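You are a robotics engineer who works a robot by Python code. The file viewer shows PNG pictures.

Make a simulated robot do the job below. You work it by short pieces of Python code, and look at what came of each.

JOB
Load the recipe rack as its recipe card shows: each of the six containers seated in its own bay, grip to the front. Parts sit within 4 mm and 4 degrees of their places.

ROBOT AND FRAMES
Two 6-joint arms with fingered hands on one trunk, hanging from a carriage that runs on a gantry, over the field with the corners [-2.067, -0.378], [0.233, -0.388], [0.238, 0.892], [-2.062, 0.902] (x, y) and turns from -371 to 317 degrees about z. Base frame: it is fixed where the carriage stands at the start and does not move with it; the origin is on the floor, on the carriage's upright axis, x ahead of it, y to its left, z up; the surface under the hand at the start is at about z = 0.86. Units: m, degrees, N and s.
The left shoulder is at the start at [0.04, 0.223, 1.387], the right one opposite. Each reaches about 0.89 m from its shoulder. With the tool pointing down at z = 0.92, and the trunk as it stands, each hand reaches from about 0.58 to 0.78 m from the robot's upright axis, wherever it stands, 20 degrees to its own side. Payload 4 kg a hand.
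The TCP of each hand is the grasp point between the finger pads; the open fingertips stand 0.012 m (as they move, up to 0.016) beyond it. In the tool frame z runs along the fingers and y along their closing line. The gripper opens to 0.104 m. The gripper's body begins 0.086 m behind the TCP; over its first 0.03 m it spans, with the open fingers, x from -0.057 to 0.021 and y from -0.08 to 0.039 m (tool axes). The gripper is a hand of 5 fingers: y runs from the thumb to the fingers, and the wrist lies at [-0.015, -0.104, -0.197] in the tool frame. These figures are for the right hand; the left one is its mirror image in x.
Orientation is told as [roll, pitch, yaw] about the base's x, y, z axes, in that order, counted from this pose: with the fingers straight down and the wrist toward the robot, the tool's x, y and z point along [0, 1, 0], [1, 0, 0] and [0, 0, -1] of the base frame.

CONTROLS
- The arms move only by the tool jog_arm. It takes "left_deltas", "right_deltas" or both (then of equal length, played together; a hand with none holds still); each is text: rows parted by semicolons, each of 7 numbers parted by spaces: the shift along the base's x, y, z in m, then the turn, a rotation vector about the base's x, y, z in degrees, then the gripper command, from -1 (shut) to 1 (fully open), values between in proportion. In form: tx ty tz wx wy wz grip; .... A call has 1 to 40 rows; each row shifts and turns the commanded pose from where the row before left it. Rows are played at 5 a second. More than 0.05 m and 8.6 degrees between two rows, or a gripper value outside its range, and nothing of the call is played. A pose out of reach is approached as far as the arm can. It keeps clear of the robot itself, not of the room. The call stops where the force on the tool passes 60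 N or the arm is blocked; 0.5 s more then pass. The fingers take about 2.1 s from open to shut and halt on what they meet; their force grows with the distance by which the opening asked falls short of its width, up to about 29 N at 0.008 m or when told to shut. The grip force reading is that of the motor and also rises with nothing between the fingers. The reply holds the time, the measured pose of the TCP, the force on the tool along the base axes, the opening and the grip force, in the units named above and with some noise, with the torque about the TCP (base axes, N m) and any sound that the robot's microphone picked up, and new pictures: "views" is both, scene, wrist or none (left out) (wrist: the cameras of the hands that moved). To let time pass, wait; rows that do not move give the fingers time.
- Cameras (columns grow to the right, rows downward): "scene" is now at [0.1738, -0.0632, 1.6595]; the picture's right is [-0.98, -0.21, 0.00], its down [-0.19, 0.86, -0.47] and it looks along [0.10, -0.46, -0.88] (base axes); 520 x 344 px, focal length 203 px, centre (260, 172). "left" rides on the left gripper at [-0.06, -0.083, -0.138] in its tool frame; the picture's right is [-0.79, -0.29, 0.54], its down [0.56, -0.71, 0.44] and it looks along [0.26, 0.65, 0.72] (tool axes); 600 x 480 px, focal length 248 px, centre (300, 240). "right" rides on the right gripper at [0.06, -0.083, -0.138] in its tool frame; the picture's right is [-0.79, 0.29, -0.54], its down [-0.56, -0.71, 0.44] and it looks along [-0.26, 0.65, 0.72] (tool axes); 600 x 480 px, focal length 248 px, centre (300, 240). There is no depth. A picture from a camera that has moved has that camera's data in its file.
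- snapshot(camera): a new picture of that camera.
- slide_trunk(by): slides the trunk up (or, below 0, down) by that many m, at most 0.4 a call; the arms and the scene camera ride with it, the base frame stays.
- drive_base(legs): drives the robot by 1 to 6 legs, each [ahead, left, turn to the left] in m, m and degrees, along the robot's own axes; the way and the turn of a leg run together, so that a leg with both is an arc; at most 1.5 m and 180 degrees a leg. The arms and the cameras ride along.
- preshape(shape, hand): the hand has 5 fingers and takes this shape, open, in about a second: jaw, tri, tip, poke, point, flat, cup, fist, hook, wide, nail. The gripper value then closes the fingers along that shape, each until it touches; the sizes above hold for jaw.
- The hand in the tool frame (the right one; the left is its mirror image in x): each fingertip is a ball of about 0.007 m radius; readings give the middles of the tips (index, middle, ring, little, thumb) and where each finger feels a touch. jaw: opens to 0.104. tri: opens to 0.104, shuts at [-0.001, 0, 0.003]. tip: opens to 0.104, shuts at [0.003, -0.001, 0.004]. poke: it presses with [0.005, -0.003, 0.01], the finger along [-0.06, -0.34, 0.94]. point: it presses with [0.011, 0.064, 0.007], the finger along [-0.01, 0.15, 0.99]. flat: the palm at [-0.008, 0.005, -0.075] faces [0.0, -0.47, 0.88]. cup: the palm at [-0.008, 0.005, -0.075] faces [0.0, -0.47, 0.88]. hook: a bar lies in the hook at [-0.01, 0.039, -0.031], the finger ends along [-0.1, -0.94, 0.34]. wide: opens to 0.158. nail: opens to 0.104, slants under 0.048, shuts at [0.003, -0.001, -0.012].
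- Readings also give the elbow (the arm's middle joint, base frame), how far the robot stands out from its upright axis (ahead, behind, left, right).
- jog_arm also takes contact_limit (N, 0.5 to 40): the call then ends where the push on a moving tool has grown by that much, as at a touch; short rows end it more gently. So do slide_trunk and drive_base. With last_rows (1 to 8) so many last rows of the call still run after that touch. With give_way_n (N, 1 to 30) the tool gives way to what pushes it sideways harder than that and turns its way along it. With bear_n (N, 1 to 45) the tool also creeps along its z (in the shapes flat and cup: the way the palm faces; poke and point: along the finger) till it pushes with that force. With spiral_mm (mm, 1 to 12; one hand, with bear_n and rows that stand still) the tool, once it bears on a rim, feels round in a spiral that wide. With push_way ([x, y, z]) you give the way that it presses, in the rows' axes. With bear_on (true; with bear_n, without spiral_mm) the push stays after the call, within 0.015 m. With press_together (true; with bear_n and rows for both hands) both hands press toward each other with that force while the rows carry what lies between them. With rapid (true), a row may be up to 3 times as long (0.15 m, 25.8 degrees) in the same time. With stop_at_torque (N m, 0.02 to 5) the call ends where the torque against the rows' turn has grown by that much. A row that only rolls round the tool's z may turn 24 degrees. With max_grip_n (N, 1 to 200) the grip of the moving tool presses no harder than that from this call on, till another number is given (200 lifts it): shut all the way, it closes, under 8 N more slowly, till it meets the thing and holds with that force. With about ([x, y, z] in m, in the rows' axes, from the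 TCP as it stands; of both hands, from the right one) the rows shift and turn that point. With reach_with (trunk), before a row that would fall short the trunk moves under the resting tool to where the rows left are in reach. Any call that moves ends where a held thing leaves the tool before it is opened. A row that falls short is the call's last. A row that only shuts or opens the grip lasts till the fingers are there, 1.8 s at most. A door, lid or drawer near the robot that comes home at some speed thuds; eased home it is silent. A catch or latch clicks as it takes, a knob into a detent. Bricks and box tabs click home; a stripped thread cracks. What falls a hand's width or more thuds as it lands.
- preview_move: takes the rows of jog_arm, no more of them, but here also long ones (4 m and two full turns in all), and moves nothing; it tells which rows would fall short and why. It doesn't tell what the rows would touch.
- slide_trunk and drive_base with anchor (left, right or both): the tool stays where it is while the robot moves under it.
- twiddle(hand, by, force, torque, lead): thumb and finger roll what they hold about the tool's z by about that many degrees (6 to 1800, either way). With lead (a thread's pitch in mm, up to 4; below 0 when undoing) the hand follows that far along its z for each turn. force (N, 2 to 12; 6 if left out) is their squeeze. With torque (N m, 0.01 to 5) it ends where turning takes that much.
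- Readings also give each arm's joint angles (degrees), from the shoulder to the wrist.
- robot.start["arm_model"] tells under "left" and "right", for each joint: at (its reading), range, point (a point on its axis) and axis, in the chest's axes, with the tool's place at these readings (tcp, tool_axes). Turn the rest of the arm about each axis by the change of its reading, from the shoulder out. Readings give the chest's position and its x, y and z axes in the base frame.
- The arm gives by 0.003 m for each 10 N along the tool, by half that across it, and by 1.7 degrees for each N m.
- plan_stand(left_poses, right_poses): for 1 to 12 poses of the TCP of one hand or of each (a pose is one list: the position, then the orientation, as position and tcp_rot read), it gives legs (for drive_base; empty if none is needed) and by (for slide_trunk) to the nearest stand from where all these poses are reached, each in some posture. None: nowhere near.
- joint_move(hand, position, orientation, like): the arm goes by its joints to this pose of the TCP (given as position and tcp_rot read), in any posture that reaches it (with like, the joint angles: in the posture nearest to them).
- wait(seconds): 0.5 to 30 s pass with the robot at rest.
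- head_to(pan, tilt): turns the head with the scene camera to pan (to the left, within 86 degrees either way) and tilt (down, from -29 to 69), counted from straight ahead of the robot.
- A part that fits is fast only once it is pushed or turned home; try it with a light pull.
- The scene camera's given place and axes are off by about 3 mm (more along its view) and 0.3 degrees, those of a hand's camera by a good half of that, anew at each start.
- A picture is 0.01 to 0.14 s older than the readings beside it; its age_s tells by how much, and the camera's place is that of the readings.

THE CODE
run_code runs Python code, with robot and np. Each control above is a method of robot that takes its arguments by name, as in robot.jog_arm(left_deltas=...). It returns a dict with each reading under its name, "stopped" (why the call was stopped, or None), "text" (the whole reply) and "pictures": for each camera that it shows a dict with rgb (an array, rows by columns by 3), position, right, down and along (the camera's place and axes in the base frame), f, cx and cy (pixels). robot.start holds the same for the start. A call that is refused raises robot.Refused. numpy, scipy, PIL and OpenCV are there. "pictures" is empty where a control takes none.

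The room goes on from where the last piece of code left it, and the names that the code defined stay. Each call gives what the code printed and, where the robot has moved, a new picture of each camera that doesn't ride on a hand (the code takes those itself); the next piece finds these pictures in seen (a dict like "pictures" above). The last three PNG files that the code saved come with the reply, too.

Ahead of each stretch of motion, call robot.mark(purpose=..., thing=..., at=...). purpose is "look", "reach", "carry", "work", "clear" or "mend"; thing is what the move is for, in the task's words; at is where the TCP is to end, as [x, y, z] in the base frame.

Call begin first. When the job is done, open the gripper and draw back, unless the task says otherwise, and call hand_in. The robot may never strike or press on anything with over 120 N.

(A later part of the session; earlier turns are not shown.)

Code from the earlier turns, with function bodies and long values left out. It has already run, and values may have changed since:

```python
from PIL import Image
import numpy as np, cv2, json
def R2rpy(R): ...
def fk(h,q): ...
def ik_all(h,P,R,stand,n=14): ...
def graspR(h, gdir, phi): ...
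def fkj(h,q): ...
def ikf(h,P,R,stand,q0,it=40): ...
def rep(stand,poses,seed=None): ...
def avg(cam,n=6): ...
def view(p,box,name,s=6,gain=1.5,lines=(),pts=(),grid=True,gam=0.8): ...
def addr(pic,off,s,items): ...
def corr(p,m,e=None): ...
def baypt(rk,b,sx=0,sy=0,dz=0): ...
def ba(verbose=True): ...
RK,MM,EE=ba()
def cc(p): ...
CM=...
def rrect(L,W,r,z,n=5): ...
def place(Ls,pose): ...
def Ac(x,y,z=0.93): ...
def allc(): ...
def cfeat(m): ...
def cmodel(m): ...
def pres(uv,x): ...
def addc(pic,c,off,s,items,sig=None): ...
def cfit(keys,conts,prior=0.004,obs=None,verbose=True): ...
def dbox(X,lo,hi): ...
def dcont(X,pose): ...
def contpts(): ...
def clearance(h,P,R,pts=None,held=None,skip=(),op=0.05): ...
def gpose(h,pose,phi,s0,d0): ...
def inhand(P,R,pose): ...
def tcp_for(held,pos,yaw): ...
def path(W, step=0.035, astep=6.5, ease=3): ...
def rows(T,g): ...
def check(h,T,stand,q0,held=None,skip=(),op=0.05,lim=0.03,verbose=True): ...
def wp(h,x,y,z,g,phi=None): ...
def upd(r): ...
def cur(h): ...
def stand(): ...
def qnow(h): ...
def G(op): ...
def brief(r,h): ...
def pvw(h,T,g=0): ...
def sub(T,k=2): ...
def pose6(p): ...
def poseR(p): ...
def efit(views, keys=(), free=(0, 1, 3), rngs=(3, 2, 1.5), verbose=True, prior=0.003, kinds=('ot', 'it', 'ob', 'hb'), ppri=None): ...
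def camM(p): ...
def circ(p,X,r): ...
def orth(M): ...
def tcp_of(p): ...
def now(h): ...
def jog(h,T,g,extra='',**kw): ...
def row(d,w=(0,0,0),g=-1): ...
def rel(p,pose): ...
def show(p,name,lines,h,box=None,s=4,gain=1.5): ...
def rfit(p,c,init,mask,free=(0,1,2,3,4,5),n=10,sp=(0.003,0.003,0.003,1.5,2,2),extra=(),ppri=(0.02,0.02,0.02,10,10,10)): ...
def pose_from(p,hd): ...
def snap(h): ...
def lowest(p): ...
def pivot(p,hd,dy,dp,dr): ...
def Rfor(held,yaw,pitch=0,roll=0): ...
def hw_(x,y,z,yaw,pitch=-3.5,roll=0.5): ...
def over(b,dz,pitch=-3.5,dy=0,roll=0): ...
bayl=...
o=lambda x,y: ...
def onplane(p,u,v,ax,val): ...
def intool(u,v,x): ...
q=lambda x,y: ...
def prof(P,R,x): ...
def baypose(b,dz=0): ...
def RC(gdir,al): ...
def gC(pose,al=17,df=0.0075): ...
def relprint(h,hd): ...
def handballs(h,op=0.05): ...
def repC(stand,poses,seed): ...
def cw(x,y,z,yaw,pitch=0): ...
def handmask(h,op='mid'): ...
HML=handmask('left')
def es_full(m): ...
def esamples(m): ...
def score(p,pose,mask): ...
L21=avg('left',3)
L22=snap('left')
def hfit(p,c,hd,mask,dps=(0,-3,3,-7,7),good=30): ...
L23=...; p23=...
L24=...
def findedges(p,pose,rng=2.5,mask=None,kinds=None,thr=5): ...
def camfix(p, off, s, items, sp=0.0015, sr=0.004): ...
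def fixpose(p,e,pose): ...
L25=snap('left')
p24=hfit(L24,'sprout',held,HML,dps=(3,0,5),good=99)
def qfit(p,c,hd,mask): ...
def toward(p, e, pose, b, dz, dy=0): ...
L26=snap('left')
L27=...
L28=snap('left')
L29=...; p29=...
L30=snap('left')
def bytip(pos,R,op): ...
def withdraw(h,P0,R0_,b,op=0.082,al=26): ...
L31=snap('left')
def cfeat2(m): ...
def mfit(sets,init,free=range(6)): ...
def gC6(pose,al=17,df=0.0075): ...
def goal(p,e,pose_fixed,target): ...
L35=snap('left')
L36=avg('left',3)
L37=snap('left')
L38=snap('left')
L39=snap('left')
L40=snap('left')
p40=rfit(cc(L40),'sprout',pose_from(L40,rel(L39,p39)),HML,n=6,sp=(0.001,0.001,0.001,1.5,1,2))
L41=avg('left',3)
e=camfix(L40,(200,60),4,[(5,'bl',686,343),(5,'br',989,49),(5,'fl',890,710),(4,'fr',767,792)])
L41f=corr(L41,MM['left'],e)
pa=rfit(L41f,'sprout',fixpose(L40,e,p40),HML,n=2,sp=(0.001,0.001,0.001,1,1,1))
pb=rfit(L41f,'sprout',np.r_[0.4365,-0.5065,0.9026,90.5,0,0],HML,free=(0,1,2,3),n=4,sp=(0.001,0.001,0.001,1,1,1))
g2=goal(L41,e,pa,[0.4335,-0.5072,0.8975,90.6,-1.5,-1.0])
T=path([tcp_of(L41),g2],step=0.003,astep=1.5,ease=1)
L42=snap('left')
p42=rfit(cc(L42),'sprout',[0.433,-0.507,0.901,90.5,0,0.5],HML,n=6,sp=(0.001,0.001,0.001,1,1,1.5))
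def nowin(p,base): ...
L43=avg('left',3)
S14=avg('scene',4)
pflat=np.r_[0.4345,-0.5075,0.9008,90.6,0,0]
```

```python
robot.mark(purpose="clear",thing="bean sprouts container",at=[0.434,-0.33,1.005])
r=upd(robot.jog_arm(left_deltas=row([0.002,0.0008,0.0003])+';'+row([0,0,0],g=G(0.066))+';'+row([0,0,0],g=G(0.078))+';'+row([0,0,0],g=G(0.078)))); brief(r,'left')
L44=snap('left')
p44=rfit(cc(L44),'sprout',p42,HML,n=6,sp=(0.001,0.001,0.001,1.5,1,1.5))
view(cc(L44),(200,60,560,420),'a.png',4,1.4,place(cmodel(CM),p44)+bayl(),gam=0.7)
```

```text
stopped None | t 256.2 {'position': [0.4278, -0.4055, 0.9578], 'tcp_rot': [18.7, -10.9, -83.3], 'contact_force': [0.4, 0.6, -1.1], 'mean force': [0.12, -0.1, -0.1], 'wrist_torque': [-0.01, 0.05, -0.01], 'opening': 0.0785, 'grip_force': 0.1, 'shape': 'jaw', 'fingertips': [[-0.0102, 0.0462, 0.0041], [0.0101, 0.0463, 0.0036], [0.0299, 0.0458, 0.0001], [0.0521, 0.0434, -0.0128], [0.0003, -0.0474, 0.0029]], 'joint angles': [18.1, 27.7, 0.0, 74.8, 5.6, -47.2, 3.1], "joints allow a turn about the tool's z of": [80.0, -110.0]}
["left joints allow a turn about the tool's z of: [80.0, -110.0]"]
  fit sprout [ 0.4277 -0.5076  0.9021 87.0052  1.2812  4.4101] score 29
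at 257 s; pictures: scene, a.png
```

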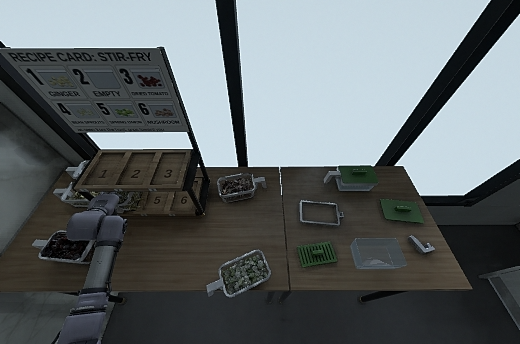

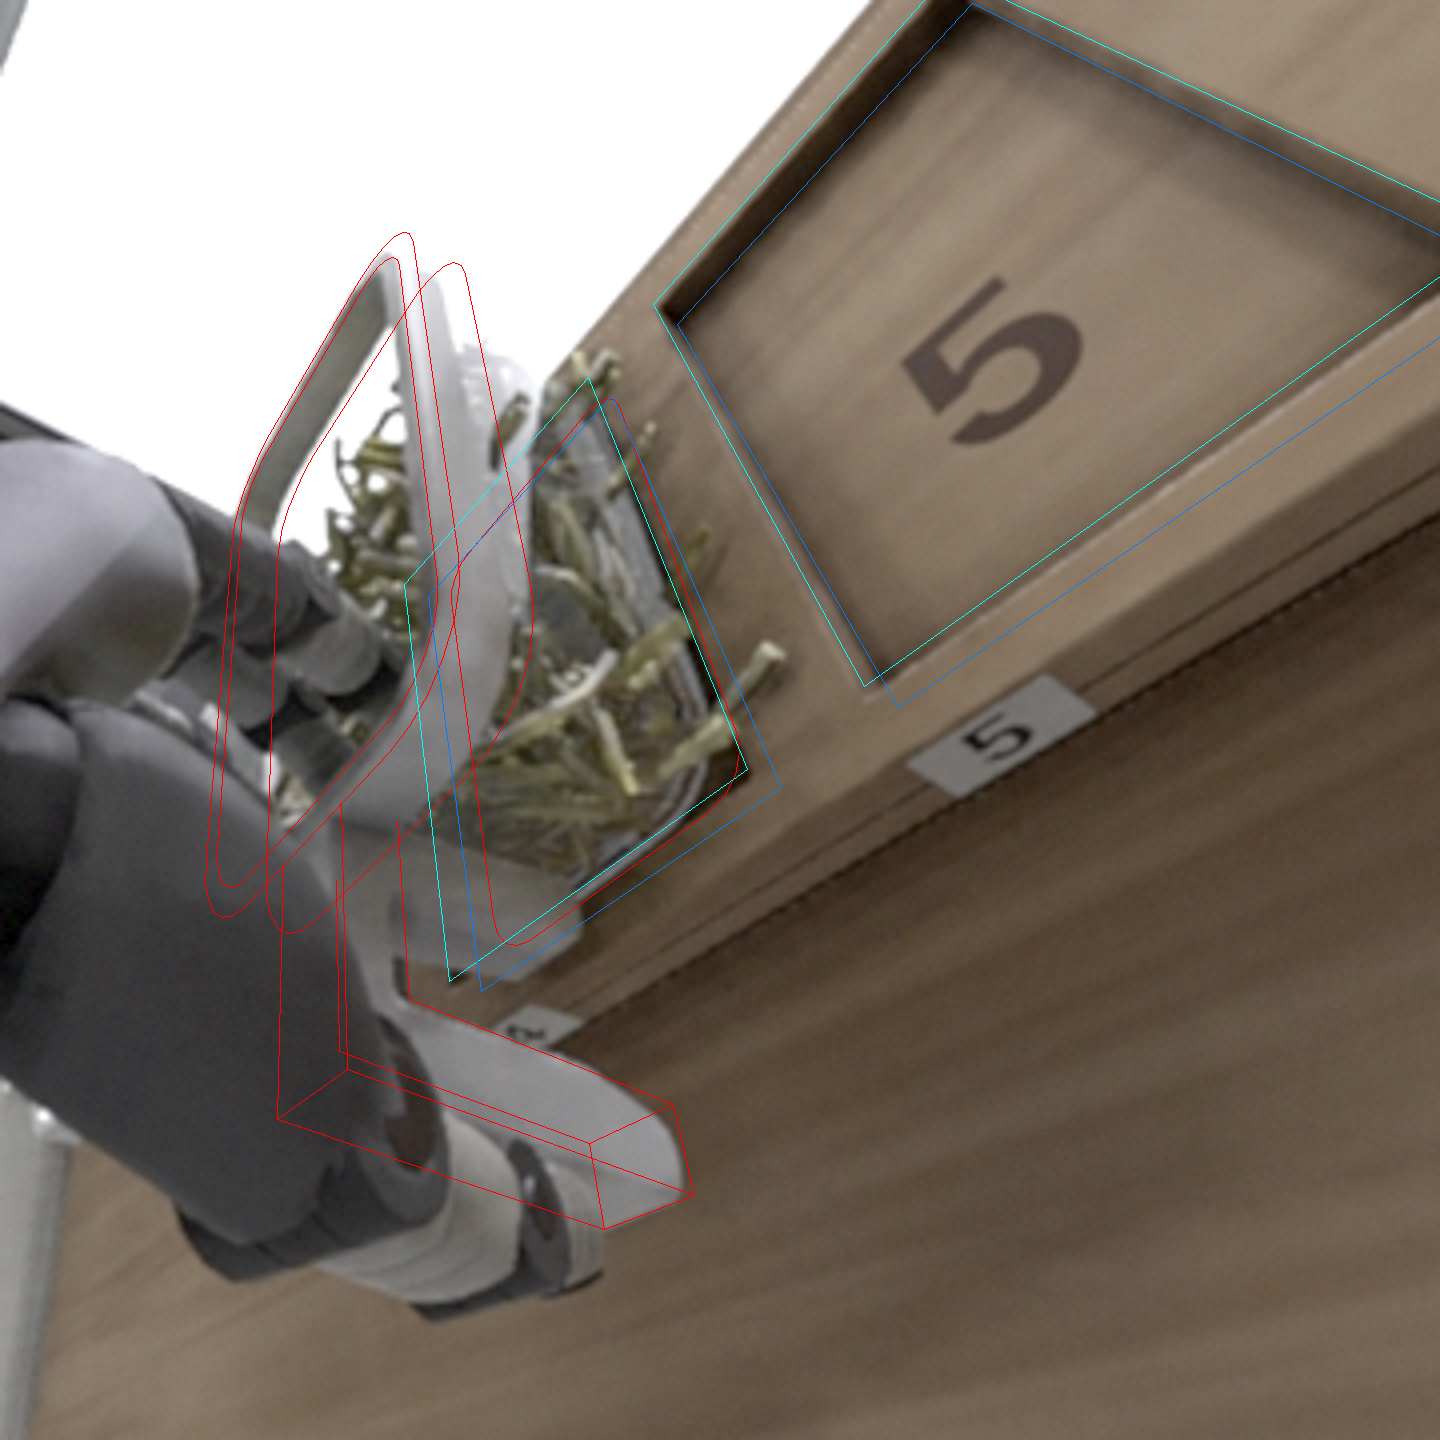

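```python
import time
L45=snap('left'); S15=cc(avg('scene',6))
view(L45,(0,0,600,480),'a.png',s=2,gain=1.3,grid=False)
view(S15,(0,0,520,344),'b.png',s=3,gain=1.2,grid=False)
```

```text
at 265 s; pictures: a.png, b.png
```

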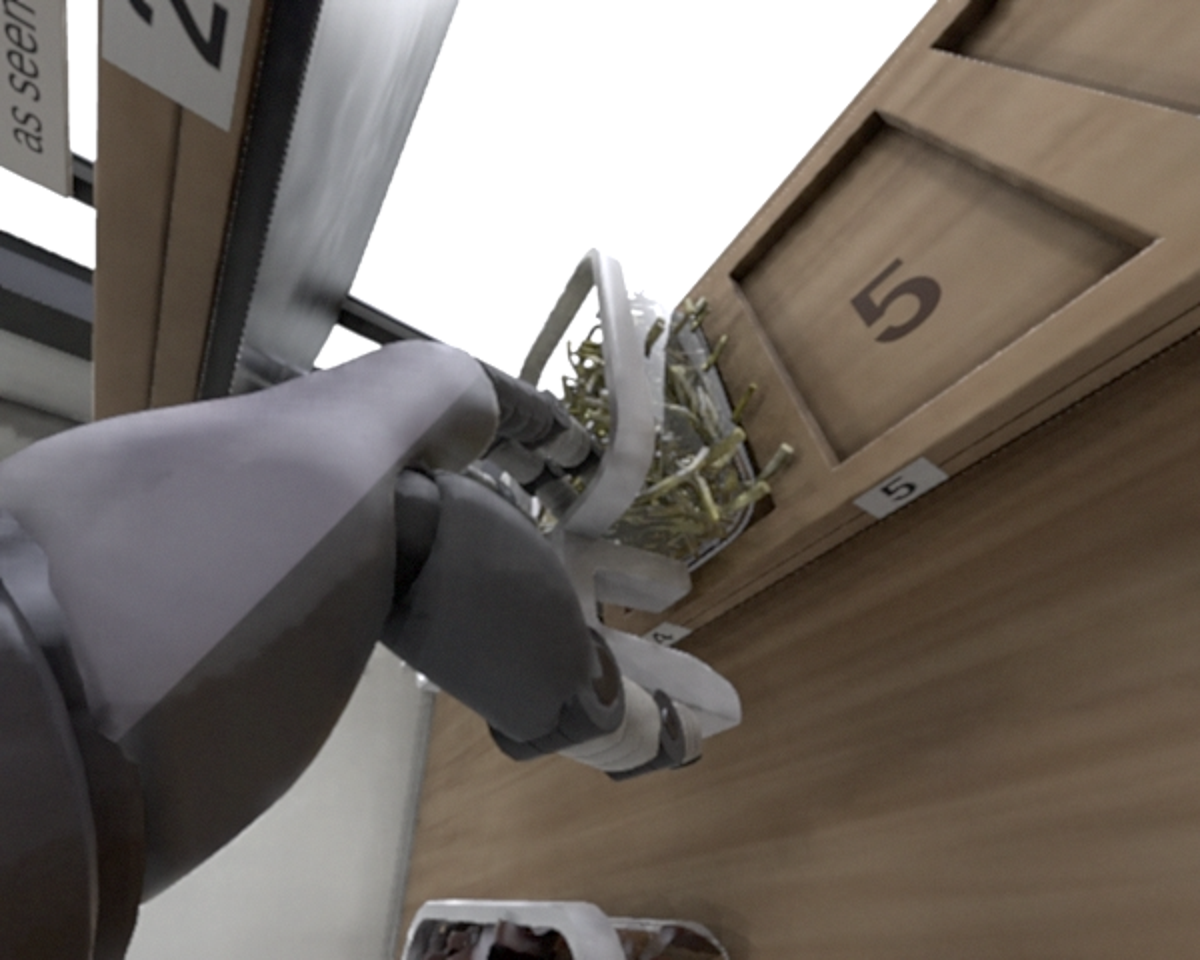

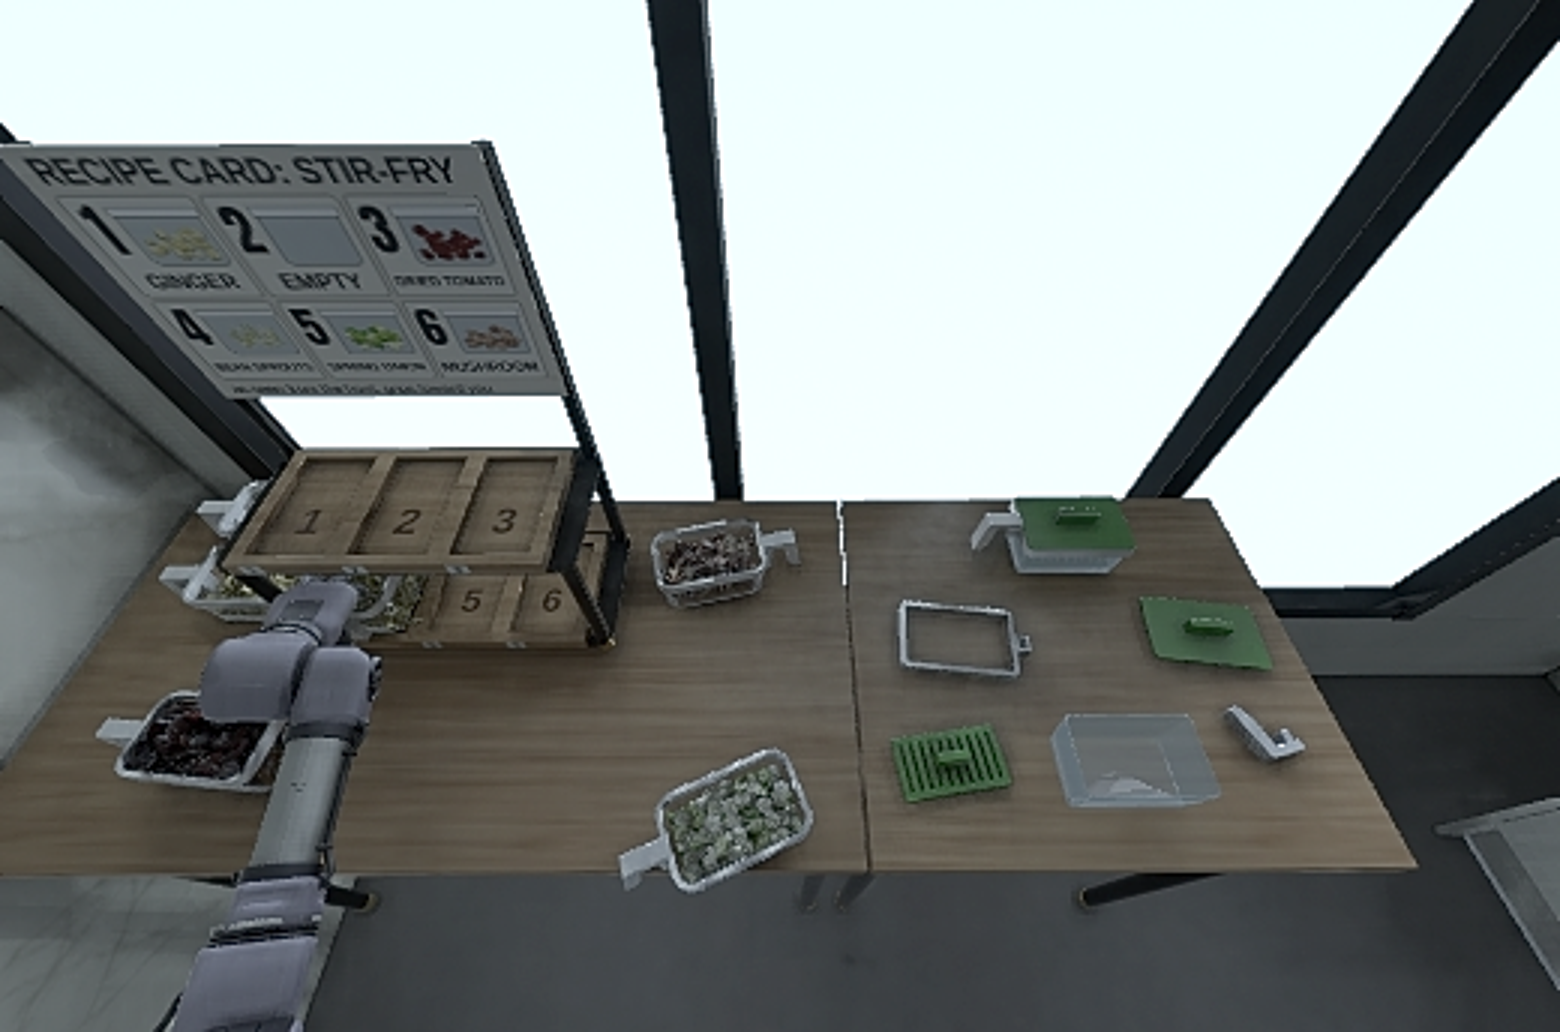

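```python
L45=avg('left',5)
view(cc(L45),(240,110,430,330),'a.png',s=6,gain=1.5,grid=False)
pz=list(baypose(4)); pz[2]=0.9005
view(cc(L45),(240,110,430,330),'b.png',s=6,gain=1.5,lines=bayl()+place(cmodel(CM),pz))
print(now('left'))
```

```text
(array([ 0.4272, -0.4055,  0.9577]), array([[ 0.9339,  0.1149,  0.3385],
       [ 0.1706, -0.9754, -0.1397],
       [ 0.3141,  0.1882, -0.9306]]))
at 273 s; pictures: a.png, b.png
```

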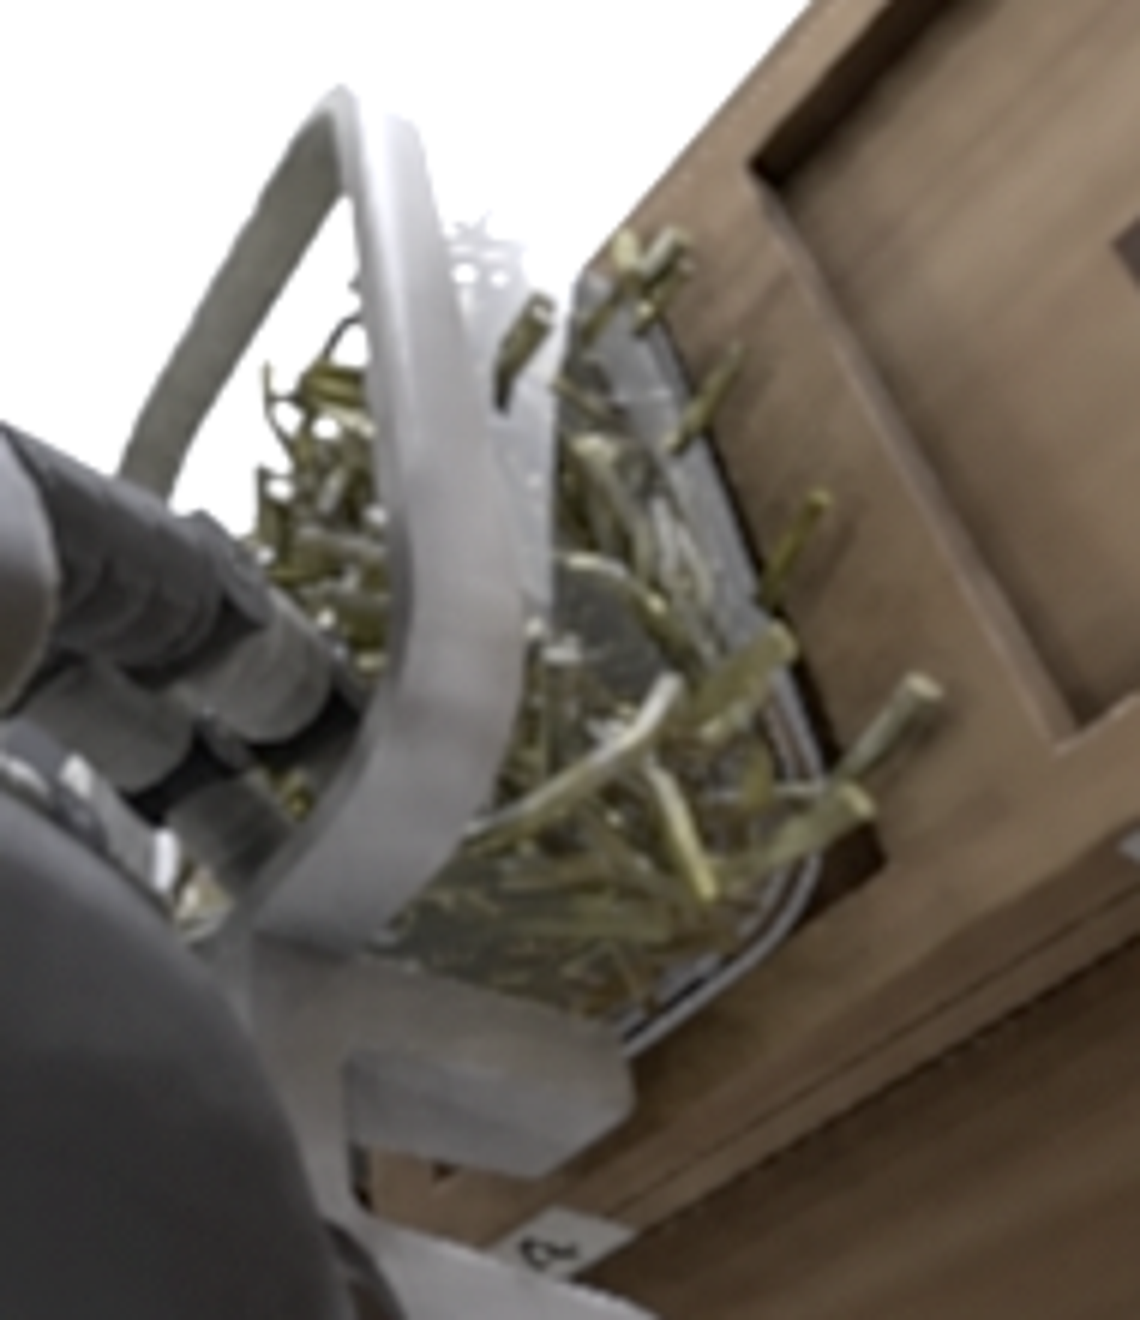

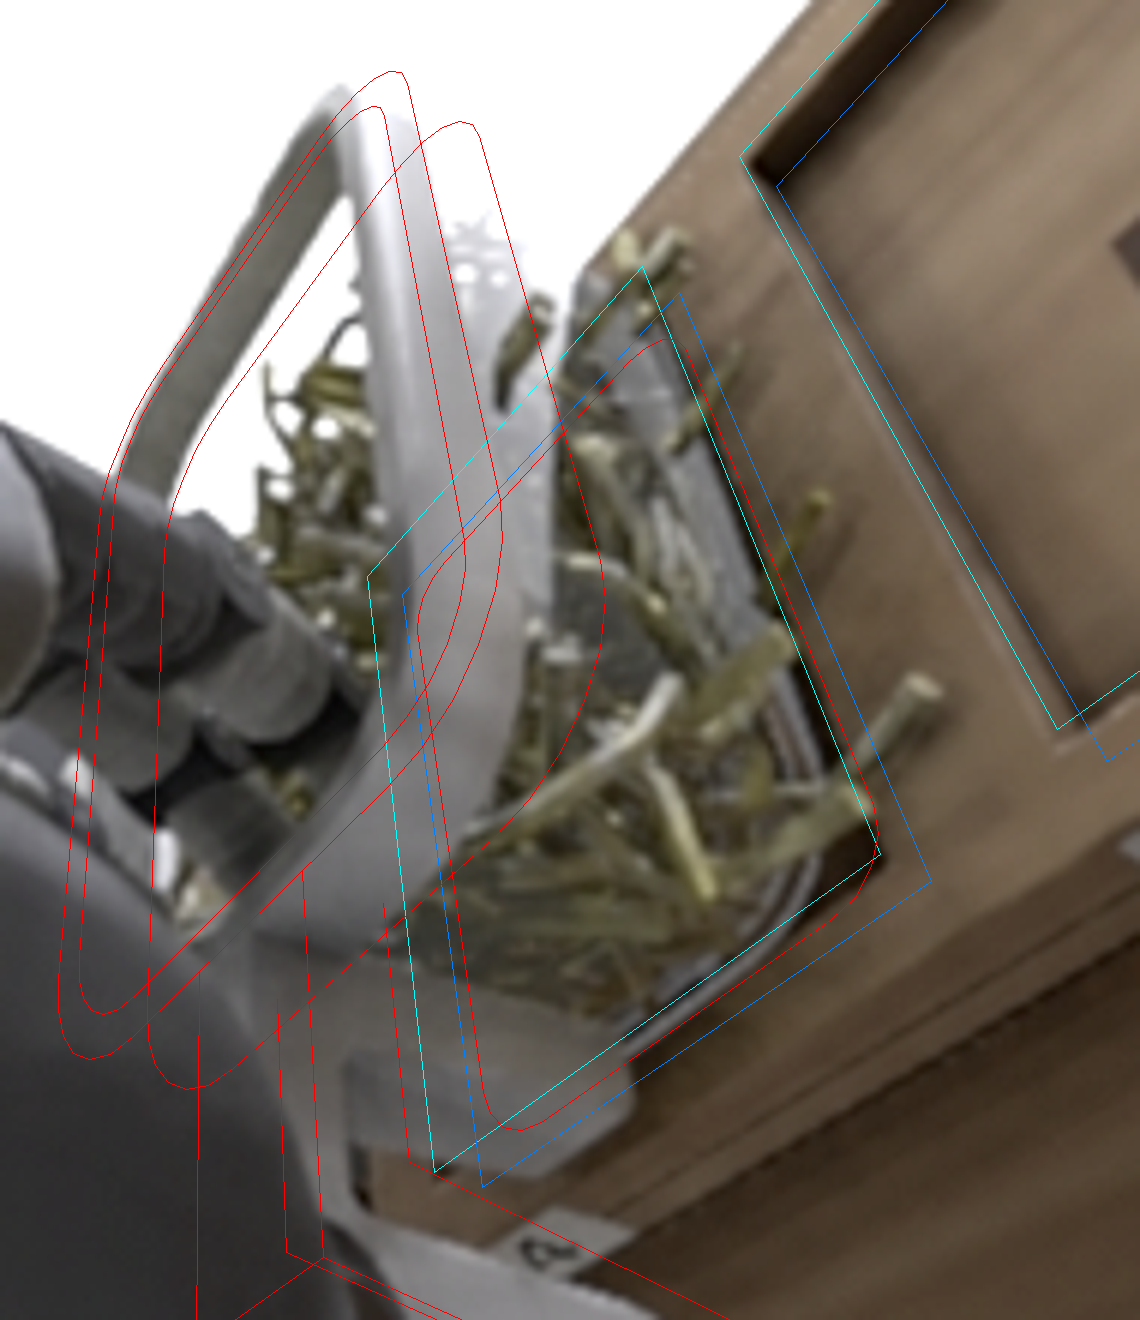

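```python
L46=avg('left',3)
box=(270,120,420,310)
def cr(p,s=5,box=box,gain=1.5):
    a=(255*np.clip(p['rgb']/255*gain,0,1)**0.8).astype(np.uint8); im=Image.fromarray(a).crop(box); return np.array(im.resize((im.width*s,im.height*s),Image.BICUBIC))
Image.fromarray(np.concatenate([cr(L44),cr(L46)],1)).save('a.png')
d=np.abs(L44['rgb'].astype(int)-L46['rgb']).max(2); d2=np.abs(L45['rgb'].astype(int)-L46['rgb']).max(2)
Image.fromarray(np.clip(np.concatenate([d,d2],1)*4,0,255).astype(np.uint8)).save('b.png')
Image.fromarray(np.concatenate([cr(L43),cr(L42)],1)).save('c.png')
```

```text
at 279 s; pictures: a.png, b.png, c.png
```

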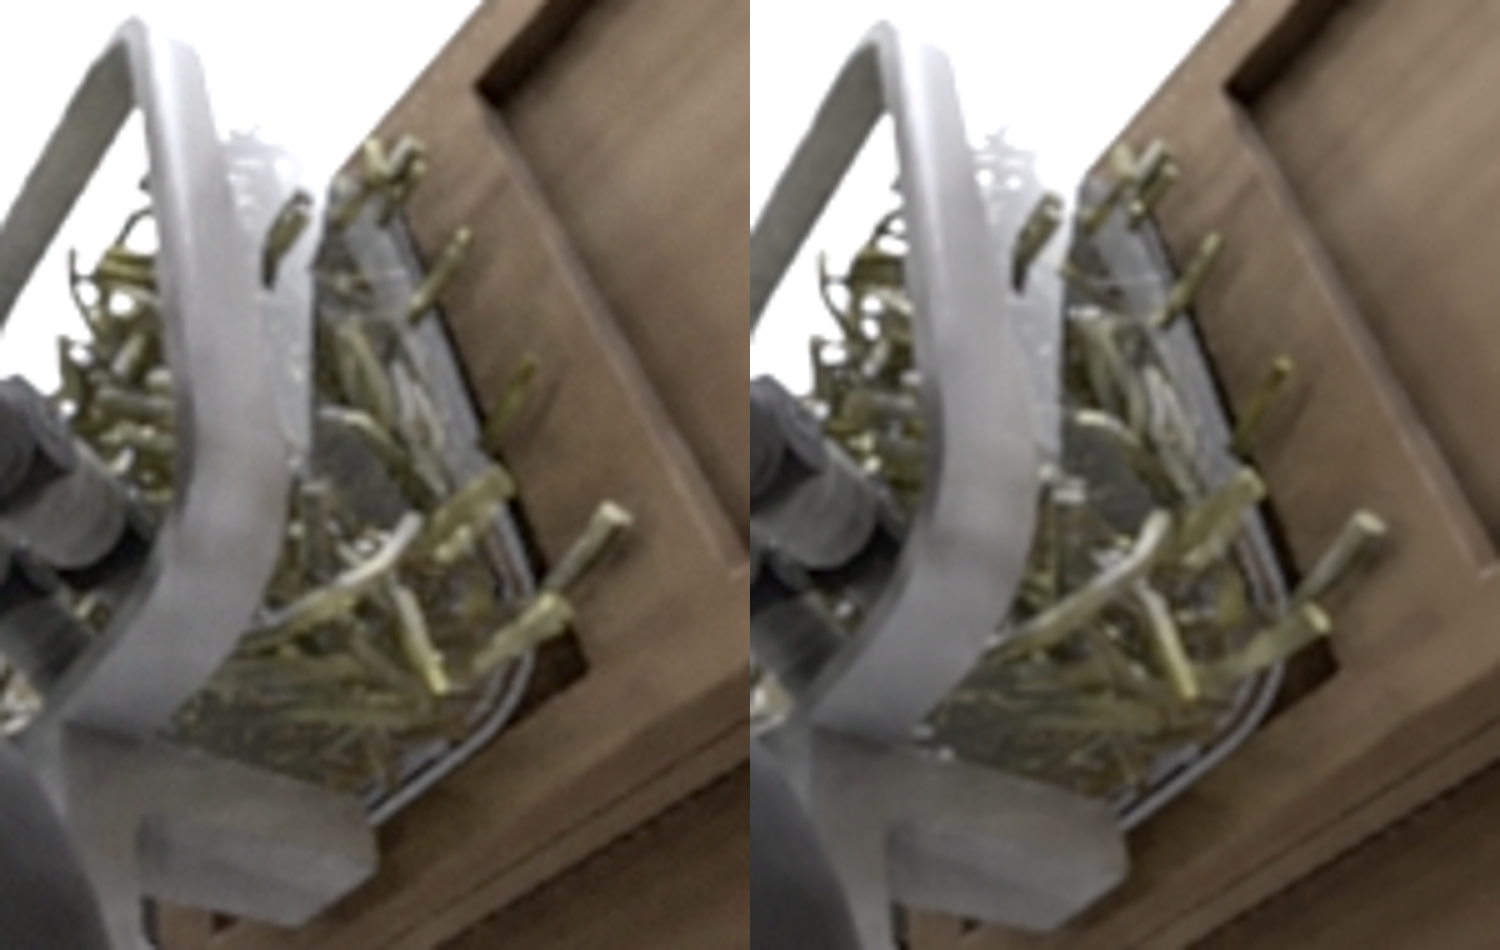

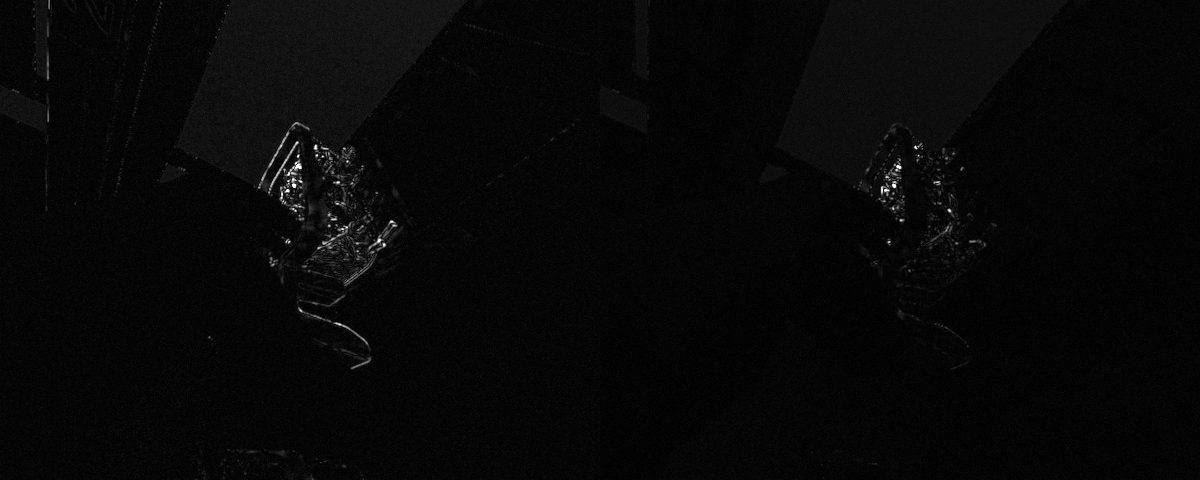

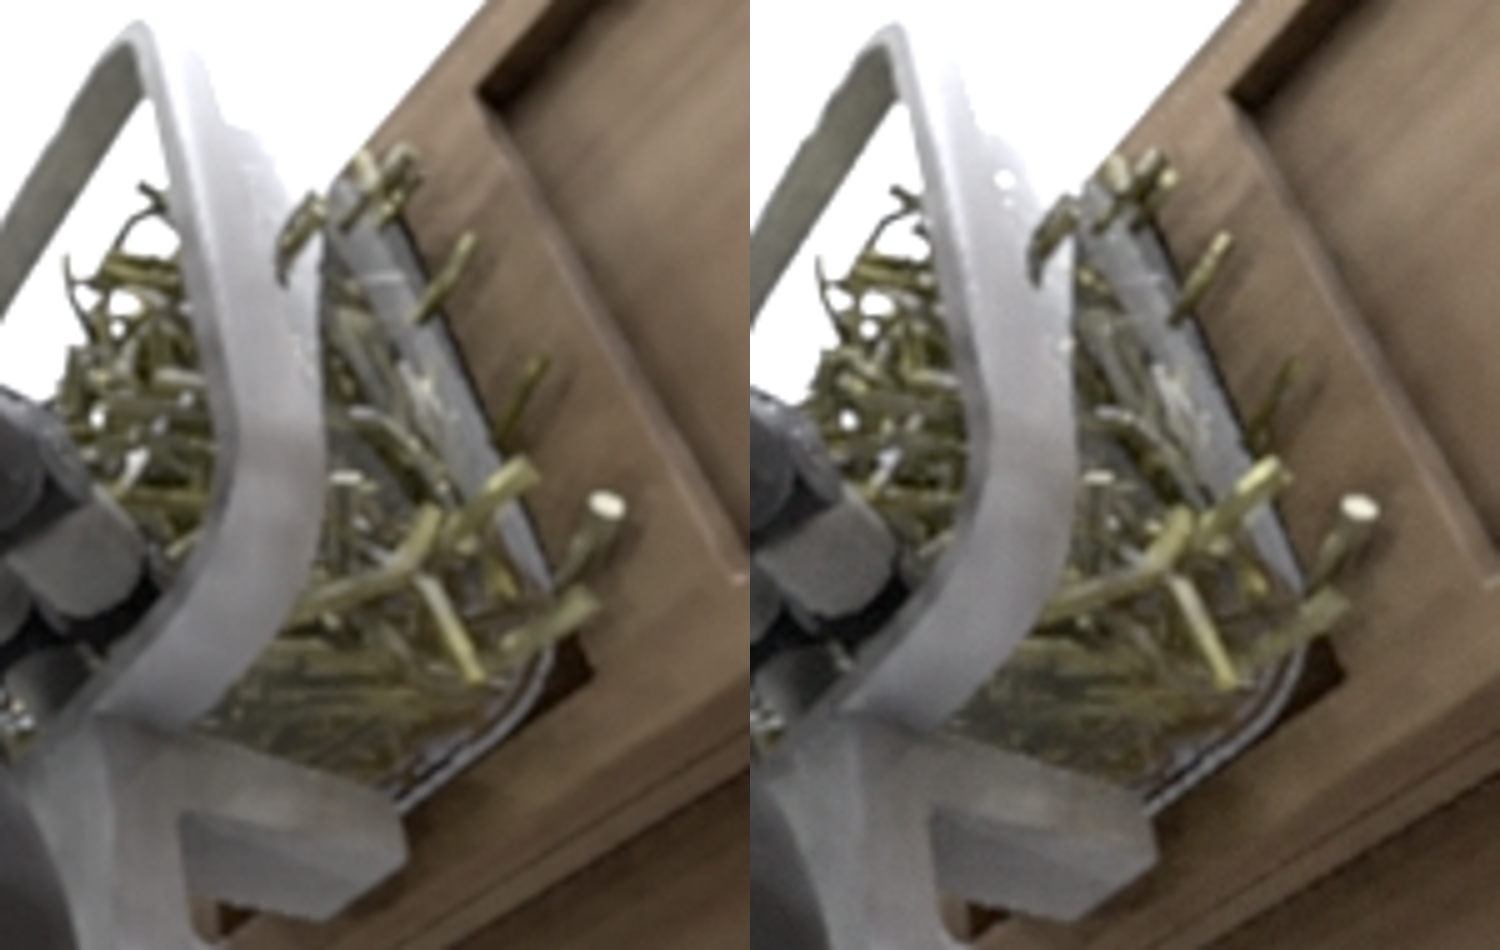

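```python
def cr2(p,box,s=4,gain=1.6):
    a=(255*np.clip(p['rgb']/255*gain,0,1)**0.8).astype(np.uint8); im=Image.fromarray(a).crop(box); return np.array(im.resize((im.width*s,im.height*s),Image.BICUBIC))
bx=(290,130,440,310)
Image.fromarray(np.concatenate([np.concatenate([cr2(p,bx) for p in (L21,L22,L23)],1),np.concatenate([cr2(p,bx) for p in (L24,L25,L26)],1)],0)).save('a.png')
Image.fromarray(np.concatenate([np.concatenate([cr2(p,bx) for p in (L27,L28,L29)],1),np.concatenate([cr2(p,bx) for p in (L30,L31,L35)],1)],0)).save('b.png')
Image.fromarray(np.concatenate([np.concatenate([cr2(p,bx) for p in (L36,L37,L38)],1),np.concatenate([cr2(p,bx) for p in (L39,L40,L41)],1)],0)).save('c.png')
for n in range(21,45):
    p=globals().get('L%d'%n)
    if p is not None:
        P,R=tcp_of(p); print(n,P,np.round(R2rpy(R),1))
```

```text
21 [ 0.3482 -0.2983  0.9181] [   0.3  -17.2 -160. ]
22 [ 0.3492 -0.2992  0.9177] [   0.5  -16.6 -160.1]
23 [ 0.3512 -0.2954  0.939 ] [  -0.1  -16.9 -159.9]
24 [ 0.431  -0.3812  0.9809] [  0.9 -16.  -90.4]
25 [ 0.4311 -0.3811  0.9806] [  0.9 -16.  -90.3]
26 [ 0.4317 -0.3818  0.9819] [  0.9 -16.2 -90.2]
27 [ 0.4299 -0.4058  0.9728] [  5.6 -12.5 -86.4]
28 [ 0.43  -0.406  0.973] [  5.6 -12.6 -86.4]
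29 [ 0.4301 -0.403   0.9618] [  7.5 -13.1 -83.9]
30 [ 0.4298 -0.4026  0.9612] [  7.7 -12.9 -84.2]
31 [ 0.4299 -0.4026  0.9613] [  7.7 -12.9 -84.2]
32 [ 0.4345 -0.3292  1.0074] [  0.2 -19.9 -92.1]
33 [ 0.4345 -0.3292  1.0074] [  0.2 -19.9 -92.1]
34 [ 0.4368 -0.4022  0.96  ] [ -0.3 -18.5 -91.7]
35 [ 0.4282 -0.4042  0.962 ] [  4.8 -17.9 -90.2]
36 [ 0.4267 -0.4043  0.9603] [  4.8 -17.8 -90.5]
37 [ 0.4274 -0.4038  0.9608] [  4.8 -17.5 -90.4]
38 [ 0.4275 -0.4036  0.9608] [  4.8 -17.4 -90.4]
39 [ 0.4267 -0.4036  0.9639] [ 11.2 -13.4 -84.5]
40 [ 0.4293 -0.4042  0.9595] [ 14.6 -13.5 -82.9]
41 [ 0.4276 -0.4041  0.9596] [ 14.7 -13.3 -82.8]
42 [ 0.4265 -0.4069  0.96  ] [ 18.9 -10.8 -83.5]
43 [ 0.4263 -0.4071  0.9597] [ 18.9 -10.7 -83.4]
44 [ 0.4272 -0.4056  0.9577] [ 18.7 -10.8 -83.3]
at 279 s; pictures: a.png, b.png, c.png
```

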